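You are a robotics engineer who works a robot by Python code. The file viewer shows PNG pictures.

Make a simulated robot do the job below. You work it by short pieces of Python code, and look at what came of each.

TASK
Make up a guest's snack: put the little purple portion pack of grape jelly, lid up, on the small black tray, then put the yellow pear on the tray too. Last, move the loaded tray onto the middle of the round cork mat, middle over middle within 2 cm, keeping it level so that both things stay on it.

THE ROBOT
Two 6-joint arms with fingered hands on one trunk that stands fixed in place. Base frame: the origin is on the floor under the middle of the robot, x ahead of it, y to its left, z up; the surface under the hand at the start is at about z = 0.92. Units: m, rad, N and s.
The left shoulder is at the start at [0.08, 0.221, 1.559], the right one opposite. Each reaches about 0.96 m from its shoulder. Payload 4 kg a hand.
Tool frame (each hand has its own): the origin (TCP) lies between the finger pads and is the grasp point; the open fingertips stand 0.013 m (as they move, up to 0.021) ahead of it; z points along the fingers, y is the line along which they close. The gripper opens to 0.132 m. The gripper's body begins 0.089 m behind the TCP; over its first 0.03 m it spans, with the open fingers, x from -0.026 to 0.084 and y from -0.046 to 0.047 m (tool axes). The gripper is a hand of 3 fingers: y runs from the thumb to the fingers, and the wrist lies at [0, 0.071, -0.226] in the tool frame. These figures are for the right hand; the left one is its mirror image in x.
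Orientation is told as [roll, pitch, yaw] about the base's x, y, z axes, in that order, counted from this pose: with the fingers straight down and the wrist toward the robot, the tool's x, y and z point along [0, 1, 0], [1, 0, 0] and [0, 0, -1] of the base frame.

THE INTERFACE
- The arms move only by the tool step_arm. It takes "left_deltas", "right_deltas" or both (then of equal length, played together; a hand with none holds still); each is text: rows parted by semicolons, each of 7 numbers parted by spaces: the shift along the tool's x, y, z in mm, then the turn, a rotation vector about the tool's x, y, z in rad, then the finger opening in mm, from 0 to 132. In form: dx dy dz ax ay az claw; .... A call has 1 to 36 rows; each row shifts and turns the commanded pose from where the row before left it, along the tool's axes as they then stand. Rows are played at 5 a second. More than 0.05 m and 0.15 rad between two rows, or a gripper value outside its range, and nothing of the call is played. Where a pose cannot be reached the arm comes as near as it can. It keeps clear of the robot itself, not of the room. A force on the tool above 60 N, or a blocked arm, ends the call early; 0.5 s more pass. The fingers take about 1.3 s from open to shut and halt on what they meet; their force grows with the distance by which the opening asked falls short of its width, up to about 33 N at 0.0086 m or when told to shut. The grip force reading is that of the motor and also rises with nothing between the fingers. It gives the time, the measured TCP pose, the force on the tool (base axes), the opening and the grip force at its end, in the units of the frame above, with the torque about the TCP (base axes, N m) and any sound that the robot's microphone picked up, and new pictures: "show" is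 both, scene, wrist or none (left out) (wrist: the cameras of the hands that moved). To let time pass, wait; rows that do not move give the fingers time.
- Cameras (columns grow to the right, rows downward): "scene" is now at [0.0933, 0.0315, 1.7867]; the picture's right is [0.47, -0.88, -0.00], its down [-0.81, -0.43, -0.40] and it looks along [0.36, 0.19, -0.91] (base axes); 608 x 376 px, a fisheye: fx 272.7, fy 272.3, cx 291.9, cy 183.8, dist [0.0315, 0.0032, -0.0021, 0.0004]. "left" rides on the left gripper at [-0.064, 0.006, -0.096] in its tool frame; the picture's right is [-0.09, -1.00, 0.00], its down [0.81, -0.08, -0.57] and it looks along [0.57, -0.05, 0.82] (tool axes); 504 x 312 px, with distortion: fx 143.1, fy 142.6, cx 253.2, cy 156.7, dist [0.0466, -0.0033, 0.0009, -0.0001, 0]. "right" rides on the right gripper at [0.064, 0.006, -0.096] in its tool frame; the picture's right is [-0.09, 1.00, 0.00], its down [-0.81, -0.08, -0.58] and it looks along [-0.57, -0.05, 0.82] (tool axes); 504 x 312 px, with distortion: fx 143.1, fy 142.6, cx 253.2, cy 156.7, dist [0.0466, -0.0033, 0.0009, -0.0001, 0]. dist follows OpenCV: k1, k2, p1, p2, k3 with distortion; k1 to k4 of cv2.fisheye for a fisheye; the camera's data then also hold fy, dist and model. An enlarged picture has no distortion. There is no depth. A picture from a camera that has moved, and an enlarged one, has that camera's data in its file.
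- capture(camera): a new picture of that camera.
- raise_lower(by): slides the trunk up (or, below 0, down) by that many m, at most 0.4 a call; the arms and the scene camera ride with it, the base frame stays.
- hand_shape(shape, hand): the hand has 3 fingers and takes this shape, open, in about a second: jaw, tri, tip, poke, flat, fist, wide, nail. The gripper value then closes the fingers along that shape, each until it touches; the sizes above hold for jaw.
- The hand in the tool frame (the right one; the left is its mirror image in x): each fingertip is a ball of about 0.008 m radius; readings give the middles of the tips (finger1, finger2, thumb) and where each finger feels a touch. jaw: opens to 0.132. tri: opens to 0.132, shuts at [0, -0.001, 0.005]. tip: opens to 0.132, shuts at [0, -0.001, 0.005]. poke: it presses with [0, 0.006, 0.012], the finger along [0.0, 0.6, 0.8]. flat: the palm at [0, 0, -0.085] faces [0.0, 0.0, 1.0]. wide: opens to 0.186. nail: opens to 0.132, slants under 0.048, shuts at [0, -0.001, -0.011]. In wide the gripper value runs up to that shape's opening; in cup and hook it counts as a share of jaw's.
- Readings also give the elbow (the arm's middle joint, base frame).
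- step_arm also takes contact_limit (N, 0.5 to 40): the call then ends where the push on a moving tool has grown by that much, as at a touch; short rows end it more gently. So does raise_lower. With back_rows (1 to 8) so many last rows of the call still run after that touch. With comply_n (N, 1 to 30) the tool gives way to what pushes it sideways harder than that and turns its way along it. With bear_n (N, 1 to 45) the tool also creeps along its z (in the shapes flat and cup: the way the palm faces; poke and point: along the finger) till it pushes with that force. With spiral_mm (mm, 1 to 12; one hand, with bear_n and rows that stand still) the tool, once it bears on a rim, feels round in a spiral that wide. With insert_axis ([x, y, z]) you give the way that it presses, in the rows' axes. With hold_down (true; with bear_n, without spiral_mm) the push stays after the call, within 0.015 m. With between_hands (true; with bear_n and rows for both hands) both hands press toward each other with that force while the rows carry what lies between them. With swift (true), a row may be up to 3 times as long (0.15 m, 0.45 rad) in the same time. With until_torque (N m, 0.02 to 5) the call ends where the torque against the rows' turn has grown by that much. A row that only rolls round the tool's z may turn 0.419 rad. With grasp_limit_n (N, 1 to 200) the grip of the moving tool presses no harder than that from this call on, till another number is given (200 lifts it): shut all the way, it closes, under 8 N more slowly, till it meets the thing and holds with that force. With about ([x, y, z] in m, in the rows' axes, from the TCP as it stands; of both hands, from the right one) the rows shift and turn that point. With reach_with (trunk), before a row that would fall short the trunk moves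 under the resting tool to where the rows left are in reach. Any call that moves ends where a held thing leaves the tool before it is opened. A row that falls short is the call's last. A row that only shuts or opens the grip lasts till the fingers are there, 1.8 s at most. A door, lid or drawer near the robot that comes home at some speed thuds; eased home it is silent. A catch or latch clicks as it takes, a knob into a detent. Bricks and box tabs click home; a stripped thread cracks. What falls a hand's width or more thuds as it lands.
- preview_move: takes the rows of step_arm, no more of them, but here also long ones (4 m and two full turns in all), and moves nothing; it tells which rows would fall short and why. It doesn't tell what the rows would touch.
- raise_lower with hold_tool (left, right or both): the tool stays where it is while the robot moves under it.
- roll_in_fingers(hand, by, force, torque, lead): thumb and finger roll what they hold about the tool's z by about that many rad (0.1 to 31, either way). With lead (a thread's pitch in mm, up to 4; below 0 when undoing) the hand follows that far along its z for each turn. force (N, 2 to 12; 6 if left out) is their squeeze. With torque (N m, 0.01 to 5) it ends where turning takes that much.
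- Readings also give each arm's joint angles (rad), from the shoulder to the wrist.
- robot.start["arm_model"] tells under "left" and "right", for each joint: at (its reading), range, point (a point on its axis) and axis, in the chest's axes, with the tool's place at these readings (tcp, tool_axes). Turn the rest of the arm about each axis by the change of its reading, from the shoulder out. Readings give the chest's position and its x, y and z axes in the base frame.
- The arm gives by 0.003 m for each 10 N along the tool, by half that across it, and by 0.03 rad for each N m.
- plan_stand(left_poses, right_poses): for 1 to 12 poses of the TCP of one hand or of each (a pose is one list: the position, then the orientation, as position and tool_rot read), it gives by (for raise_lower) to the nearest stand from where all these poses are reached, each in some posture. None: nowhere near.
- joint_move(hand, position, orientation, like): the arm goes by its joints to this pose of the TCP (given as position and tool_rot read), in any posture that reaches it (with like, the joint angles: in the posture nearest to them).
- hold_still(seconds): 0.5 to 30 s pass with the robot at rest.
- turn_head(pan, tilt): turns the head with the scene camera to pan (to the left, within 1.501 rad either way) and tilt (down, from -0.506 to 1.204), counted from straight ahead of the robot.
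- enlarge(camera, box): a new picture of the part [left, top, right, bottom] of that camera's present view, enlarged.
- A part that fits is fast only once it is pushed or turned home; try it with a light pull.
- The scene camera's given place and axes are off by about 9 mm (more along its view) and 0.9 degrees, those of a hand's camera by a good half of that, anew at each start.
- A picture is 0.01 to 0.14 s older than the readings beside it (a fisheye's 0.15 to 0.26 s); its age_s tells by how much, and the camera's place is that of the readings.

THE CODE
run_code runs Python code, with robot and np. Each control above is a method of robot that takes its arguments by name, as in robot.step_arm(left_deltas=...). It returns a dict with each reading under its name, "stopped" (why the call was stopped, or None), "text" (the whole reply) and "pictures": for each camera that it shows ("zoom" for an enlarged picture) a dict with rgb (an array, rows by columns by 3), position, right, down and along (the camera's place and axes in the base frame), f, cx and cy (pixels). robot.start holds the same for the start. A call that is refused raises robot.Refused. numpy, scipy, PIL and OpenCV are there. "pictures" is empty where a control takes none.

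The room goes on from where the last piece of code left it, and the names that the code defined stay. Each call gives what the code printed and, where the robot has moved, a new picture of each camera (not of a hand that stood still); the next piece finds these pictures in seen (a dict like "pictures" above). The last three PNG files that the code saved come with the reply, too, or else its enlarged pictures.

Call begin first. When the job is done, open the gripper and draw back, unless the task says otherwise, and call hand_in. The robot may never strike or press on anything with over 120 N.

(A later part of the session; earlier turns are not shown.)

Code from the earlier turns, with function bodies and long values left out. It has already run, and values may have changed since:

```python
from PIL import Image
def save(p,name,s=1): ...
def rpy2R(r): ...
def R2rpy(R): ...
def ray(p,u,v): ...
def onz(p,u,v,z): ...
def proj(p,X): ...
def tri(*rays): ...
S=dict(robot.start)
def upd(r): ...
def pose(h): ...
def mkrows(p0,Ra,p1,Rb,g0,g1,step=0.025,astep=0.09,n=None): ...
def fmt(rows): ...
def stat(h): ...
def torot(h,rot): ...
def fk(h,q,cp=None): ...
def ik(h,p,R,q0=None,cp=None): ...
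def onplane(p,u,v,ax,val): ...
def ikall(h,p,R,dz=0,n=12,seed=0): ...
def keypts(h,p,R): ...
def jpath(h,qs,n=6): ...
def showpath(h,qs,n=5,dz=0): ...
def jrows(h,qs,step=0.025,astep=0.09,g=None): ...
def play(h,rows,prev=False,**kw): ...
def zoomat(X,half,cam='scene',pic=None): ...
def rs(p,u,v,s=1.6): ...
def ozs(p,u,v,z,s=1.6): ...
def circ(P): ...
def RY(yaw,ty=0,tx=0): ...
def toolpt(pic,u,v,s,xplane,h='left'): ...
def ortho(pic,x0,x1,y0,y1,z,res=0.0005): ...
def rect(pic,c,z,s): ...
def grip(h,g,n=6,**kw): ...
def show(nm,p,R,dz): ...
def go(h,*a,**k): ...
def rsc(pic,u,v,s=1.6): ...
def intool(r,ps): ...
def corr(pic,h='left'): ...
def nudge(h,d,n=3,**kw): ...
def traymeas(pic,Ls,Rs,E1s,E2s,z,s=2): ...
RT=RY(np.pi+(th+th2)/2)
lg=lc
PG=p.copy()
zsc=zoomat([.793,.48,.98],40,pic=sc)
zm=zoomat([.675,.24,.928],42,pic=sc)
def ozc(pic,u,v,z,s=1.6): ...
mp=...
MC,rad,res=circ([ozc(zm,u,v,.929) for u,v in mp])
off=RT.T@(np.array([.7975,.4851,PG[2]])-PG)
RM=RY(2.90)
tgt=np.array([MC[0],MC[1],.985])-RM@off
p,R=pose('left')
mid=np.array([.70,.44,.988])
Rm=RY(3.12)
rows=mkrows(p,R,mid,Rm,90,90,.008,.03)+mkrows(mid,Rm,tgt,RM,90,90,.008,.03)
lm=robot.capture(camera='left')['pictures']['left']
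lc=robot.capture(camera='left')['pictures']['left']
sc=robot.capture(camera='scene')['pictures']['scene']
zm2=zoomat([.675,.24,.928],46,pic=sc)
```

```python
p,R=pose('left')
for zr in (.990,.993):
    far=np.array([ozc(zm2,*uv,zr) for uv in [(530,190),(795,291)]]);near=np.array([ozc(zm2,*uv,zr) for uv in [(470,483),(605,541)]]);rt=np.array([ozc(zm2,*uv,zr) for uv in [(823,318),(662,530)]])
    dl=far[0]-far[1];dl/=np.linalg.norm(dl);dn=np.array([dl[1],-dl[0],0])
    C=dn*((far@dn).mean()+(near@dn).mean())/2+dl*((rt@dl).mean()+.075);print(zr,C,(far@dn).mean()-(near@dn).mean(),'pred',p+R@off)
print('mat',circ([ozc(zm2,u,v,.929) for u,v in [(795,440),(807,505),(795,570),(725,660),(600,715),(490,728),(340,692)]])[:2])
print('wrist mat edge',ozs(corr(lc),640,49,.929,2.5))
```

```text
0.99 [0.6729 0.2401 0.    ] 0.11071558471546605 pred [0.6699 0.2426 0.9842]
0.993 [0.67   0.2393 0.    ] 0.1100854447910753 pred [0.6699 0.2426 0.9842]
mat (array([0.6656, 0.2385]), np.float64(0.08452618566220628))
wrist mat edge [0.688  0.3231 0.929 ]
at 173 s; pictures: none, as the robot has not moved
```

```python
p,R=pose('left')
T2=p+[-.003,-.0015,0]
go('left',[T2[0],T2[1],.967],RM,step=.003)
go('left',[T2[0],T2[1],.950],RM,step=.0012,contact_limit=2.5)
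r=upd(robot.hold_still(seconds=.6));print(r['left_mean force'])
for i in range(5):
    if S['left_mean force'][2]>-0.5: break
    r=nudge('left',[0,0,-.0006],4)
sc=robot.capture(camera='scene')['pictures']['scene'];zm2=zoomat([.675,.24,.928],46,pic=sc);save(zm2,'b.png',1.6)
```

```text
left p [0.6678, 0.2377, 0.9669] rot [-0.003, 0.003, 2.896] F [0.1, -0.1, -1.8] T [0.01, 0.02, -0.01] w 0.1028 gf 15.0 q [0.063, 0.649, 0.0, 1.747, 0.197, -1.714, 2.93] stop None | touch [[-0.0115, 0.0553, 0.0048], [0.0118, 0.0544, 0.0052], [-0.0002, -0.0524, -0.0057]] []
left p [0.6666, 0.235, 0.9585] rot [0.008, 0.002, 2.905] F [-0.1, 0.6, -1.9] T [0.03, 0.04, 0.02] w 0.1023 gf 15.1 q [0.061, 0.634, 0.0, 1.749, 0.197, -1.7, 2.941] stop stopped in row 11 (left hand): the force on the tool changed by as much as was asked; the commanded pose now lies on the row's line, as far along as the tool got | touch [[-0.0105, 0.0546, 0.0041], [0.0121, 0.0551, 0.0051], [0.0002, -0.0527, -0.0059]] []
[-0.14, -0.23, -2.09]
[0.6667, 0.2349, 0.9586] [-0.13, -0.02, -2.1] [0.02, 0.02, 0.0] 0.1023 [[-0.0107, 0.0549, 0.0043], [0.0118, 0.0552, 0.0051], [0.0, -0.053, -0.0063]] None
[0.6668, 0.2348, 0.9584] [0.4, 0.07, -1.24] [0.0, 0.04, 0.03] 0.1023 [[-0.0105, 0.0563, 0.004], [0.0116, 0.0547, 0.0059], [0.0003, -0.0522, -0.0062]] None
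[0.6667, 0.2354, 0.9583] [0.09, -0.77, -0.76] [-0.02, 0.11, 0.02] 0.1023 [[-0.0116, 0.0549, 0.0035], [0.0123, 0.0554, 0.0056], [0.0001, -0.0528, -0.006]] None
[0.6667, 0.2353, 0.958] [0.35, -0.45, 1.3] [0.01, 0.14, 0.02] 0.1023 [[-0.0103, 0.0544, 0.0042], [0.0127, 0.0551, 0.0047], [-0.0006, -0.0532, -0.0058]] None
at 182 s; pictures: scene, left, b.png
```

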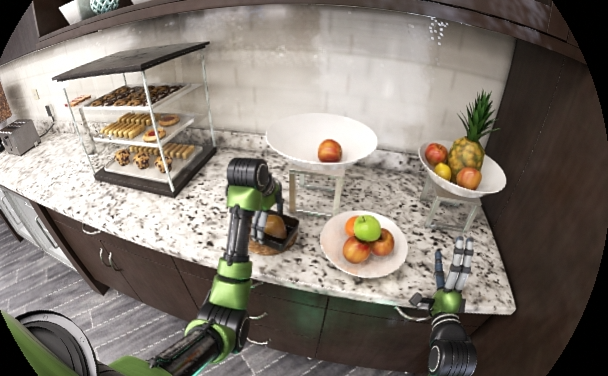

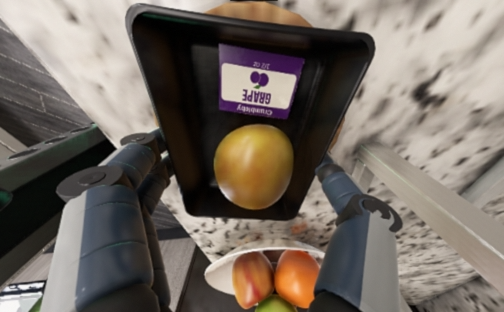

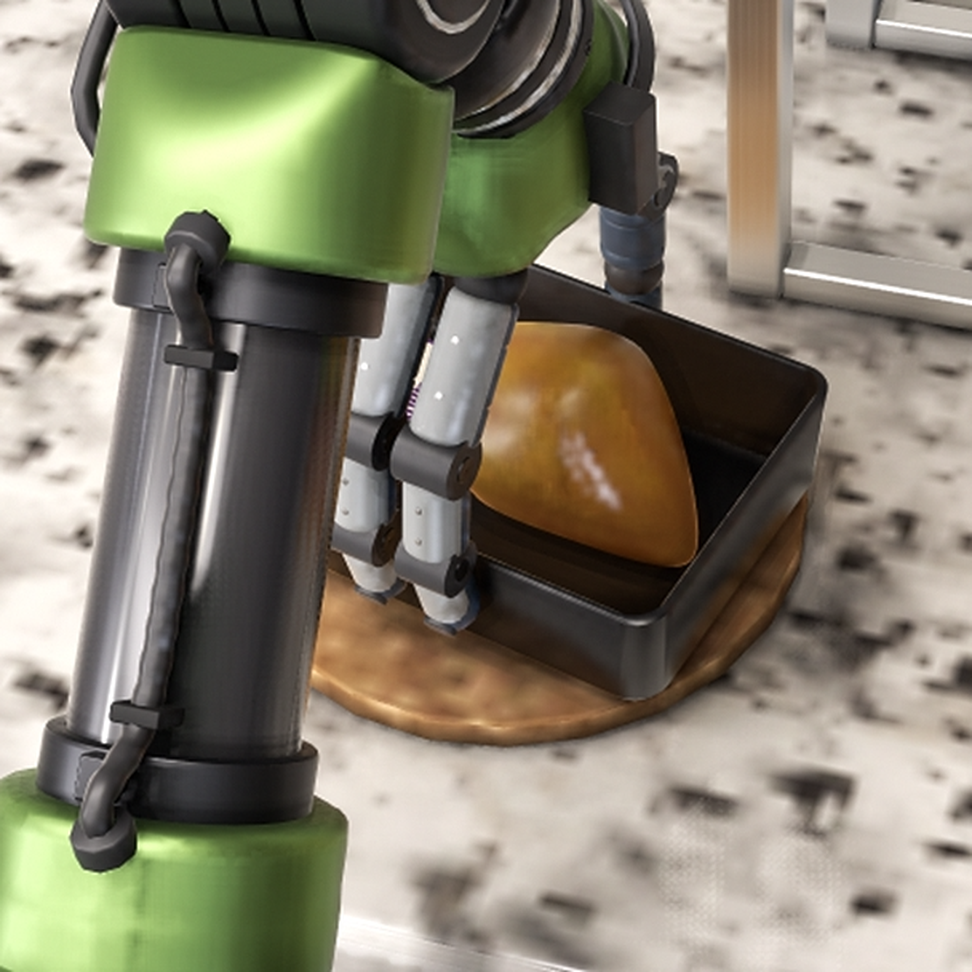

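```python
grip('left',110,4)
grip('left',124,4)
p,R=pose('left')
go('left',p+[0,0,.036],RM,step=.004,contact_limit=3)
if not S['stopped']:
    go('left',p+[.008,.04,.062],RM,step=.008,hold=2)
    lf=robot.capture(camera='left')['pictures']['left'];zlf=zoomat([.667,.239,.95],100,'left',lf);save(zlf,'a.png',2)
    go('left',[.68,.42,1.08],RY(2.95,0,.15),step=.015)
    go('left',[.60,.50,1.16],RY(2.95,0,.55),step=.02,hold=2)
    sc=robot.capture(camera='scene')['pictures']['scene'];zm3=zoomat([.675,.24,.94],44,pic=sc);save(zm3,'b.png',1.6)
```

```text
left p [0.6662, 0.2348, 0.9578] rot [0.007, 0.005, 2.905] F [0.4, -0.5, 0.3] T [0.01, 0.02, 0.0] w 0.1088 gf 0.1 q [0.063, 0.63, 0.0, 1.749, 0.199, -1.693, 2.937] stop None
[[-0.0116, 0.0642, 0.0044], [0.0122, 0.0632, 0.0048], [0.0002, -0.0644, 0.004]] None [0.33, -0.03, 0.62] []
left p [0.6663, 0.2348, 0.9578] rot [0.007, 0.005, 2.905] F [-0.2, -0.6, 0.2] T [0.01, 0.0, 0.0] w 0.1234 gf 0.1 q [0.063, 0.63, 0.0, 1.749, 0.199, -1.693, 2.937] stop None
[[-0.0112, 0.0696, 0.0061], [0.0124, 0.0707, 0.0056], [0.0004, -0.0716, 0.0039]] None [-0.13, -0.11, -0.08] []
left p [0.6664, 0.2347, 0.9932] rot [-0.001, -0.002, 2.896] F [-0.5, 0.2, -0.8] T [0.0, 0.03, -0.03] w 0.1234 gf 0.1 q [0.061, 0.695, 0.0, 1.759, 0.199, -1.773, 2.944] stop None | touch None []
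left p [0.6748, 0.2752, 1.0206] rot [0.001, -0.004, 2.904] F [-0.9, 0.6, -0.2] T [0.05, 0.01, 0.01] w 0.1234 gf 0.1 q [0.133, 0.768, 0.0, 1.712, 0.243, -1.81, 2.909] stop None | touch None []
left p [0.6779, 0.4187, 1.0815] rot [-0.001, 0.157, 2.945] F [-0.9, -0.6, 0.1] T [-0.01, 0.0, -0.02] w 0.1234 gf 0.0 q [0.415, 0.876, 0.0, 1.662, 0.457, -1.759, 2.803] stop None | touch None []
left p [0.5995, 0.5017, 1.1583] rot [-0.005, 0.547, 2.949] F [0.4, 0.2, -0.5] T [-0.02, 0.02, 0.01] w 0.1234 gf 0.1 q [0.74, 0.812, 0.0, 1.943, 0.866, -1.649, 2.827] stop None | touch None []
at 194 s; pictures: scene, left, a.png, b.png
```

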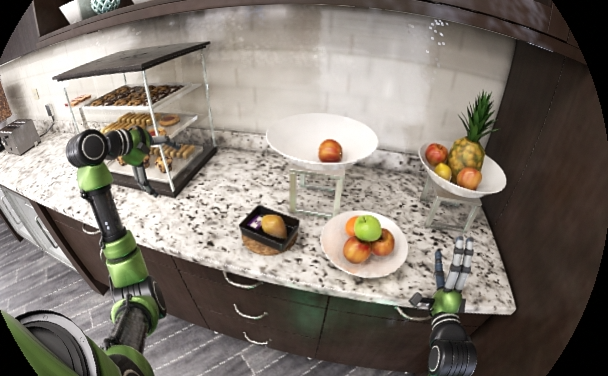

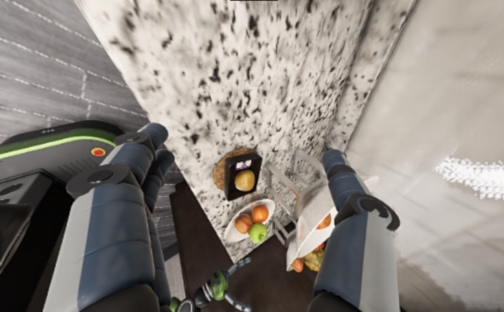

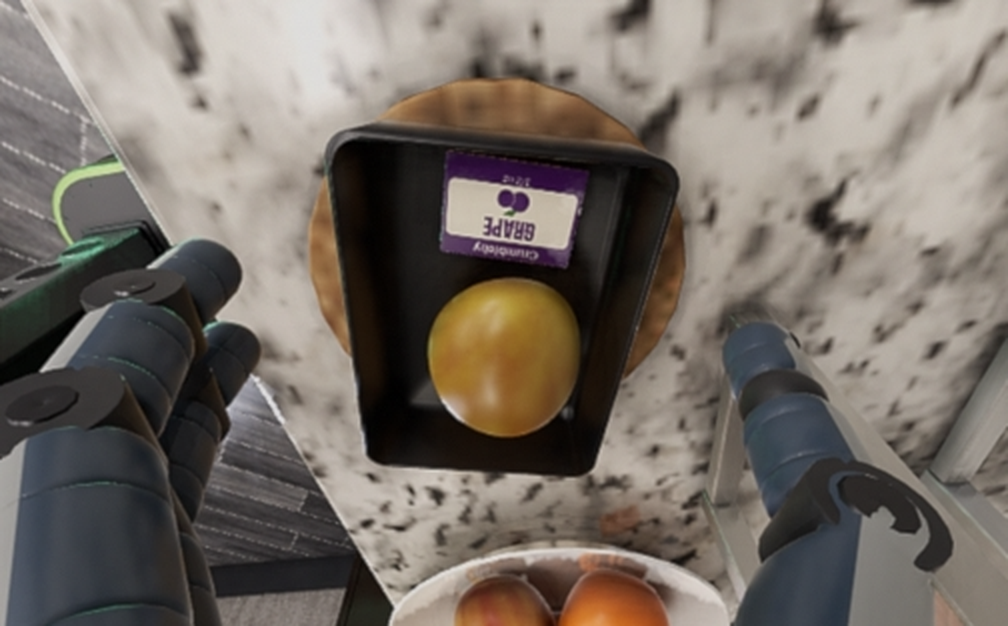

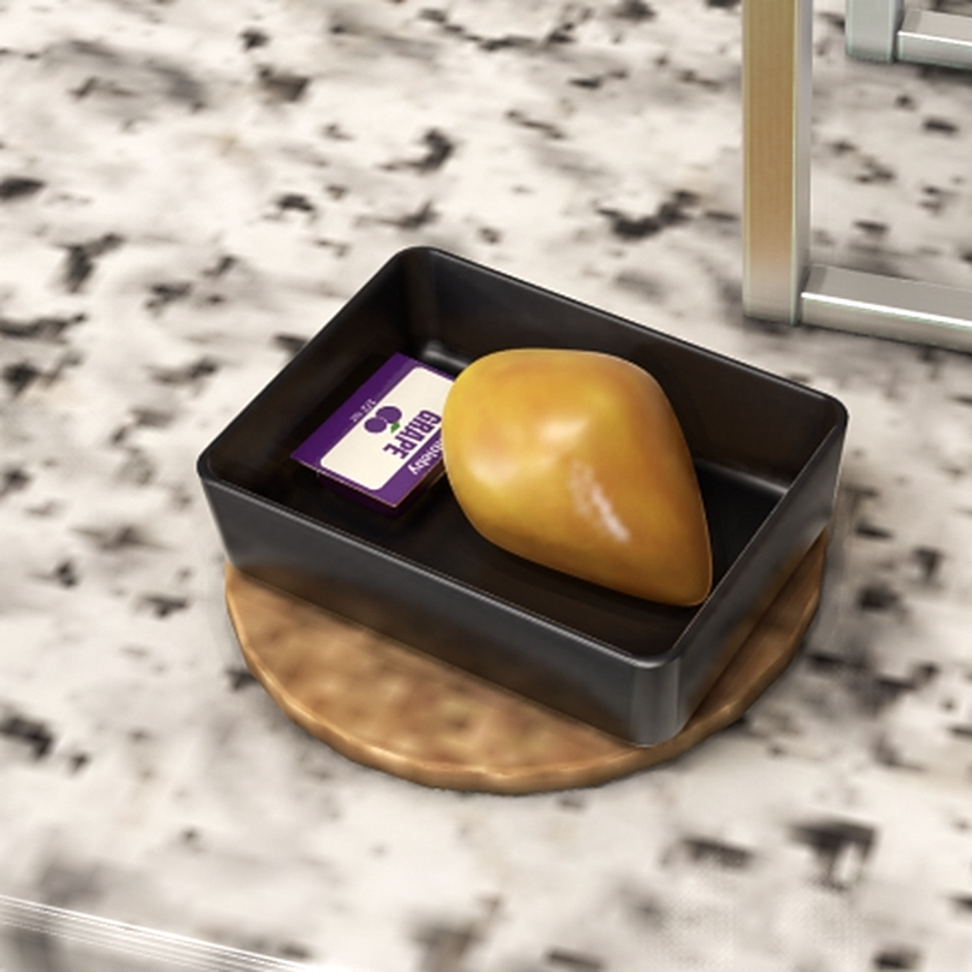

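```python
zc=corr(zlf)
C,_=traymeas(zc,[(325,165),(366,445)],[(679,195),(596,460)],[(375,123),(640,147)],[(390,466),(565,477)],.967)
m=circ([ozs(zc,u,v,.929,2) for u,v in [(375,120),(430,88),(500,77),(570,91),(640,140),(686,250),(670,320),(630,372),(345,350),(310,260),(318,200)]]);print('wrist: mat',m[:2],'offset',C[:2]-m[0])
cs=np.array([ozc(zm3,*uv,.967) for uv in [(199,470),(412,246),(847,412),(660,666)]])
m2=circ([ozc(zm3,u,v,.929) for u,v in [(225,590),(250,660),(360,745),(510,777),(640,757),(765,680),(820,595)]]);print('scene: tray',cs.mean(0),'mat',m2[:2],'offset',cs.mean(0)[:2]-m2[0])
r=upd(robot.hold_still(seconds=3))
sc=robot.capture(camera='scene')['pictures']['scene'];zm4=zoomat([.675,.24,.94],44,pic=sc)
zall=robot.enlarge(camera='scene',box=[220,80,520,300])['pictures']['zoom'];save(zall,'a.png',1.6);save(zm4,'b.png',1.2)
```

```text
yaw -13.403680753622167 size 0.11176215121550137 0.15491905054672617 centre [0.6653 0.2362 0.967 ]
wrist: mat (array([0.6677, 0.2404]), np.float64(0.08448045927836118)) offset [-0.0025 -0.0042]
scene: tray [0.6664 0.237  0.967 ] mat (array([0.666 , 0.2379]), np.float64(0.08500881222315983)) offset [ 0.0003 -0.001 ]
at 197 s; pictures: scene, a.png, b.png
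```

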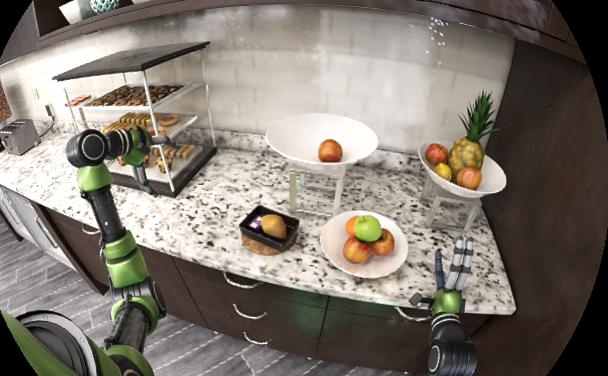

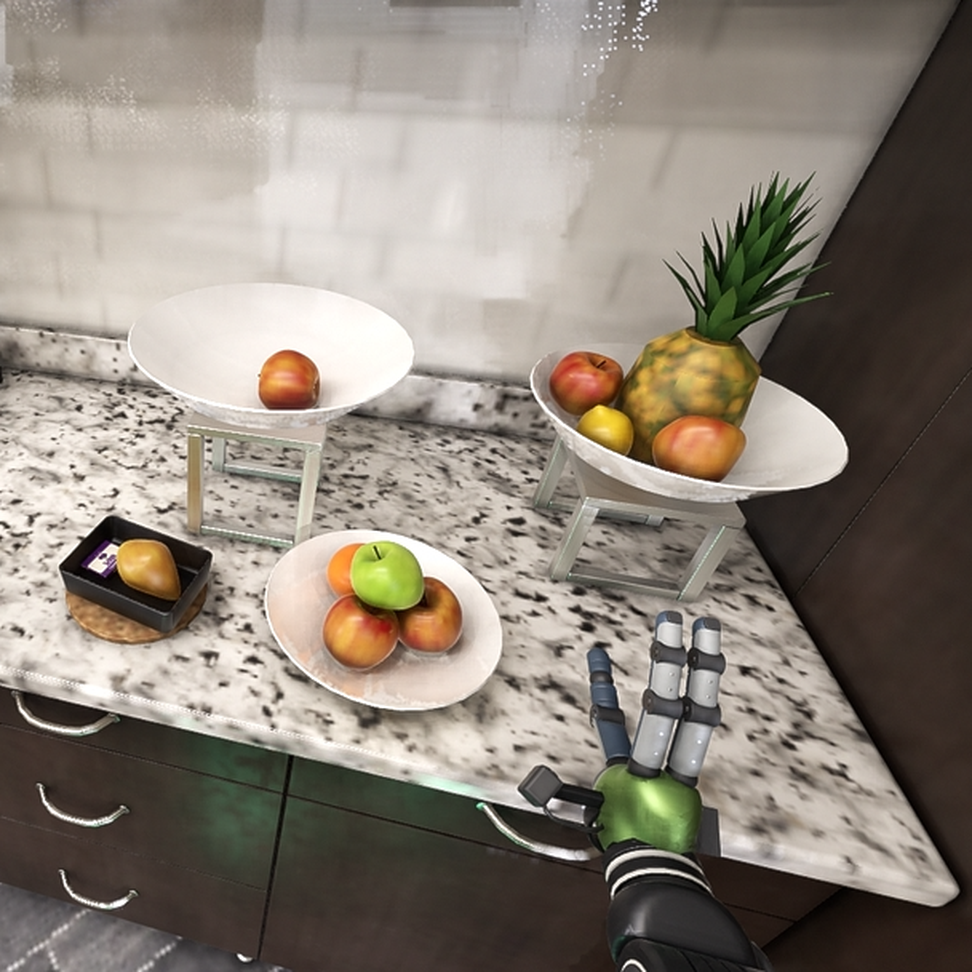

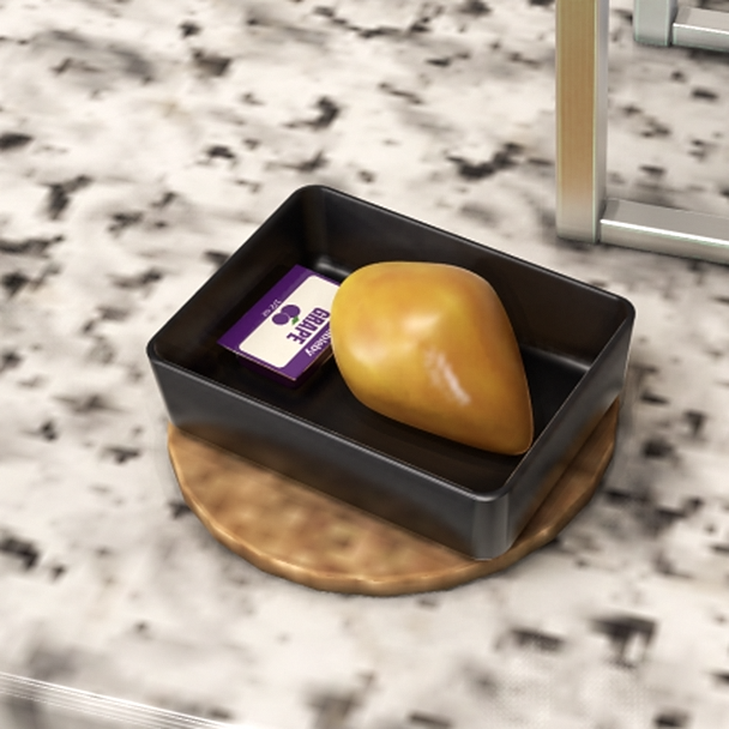

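Request:
hand_in()

```text
Handed in.
```

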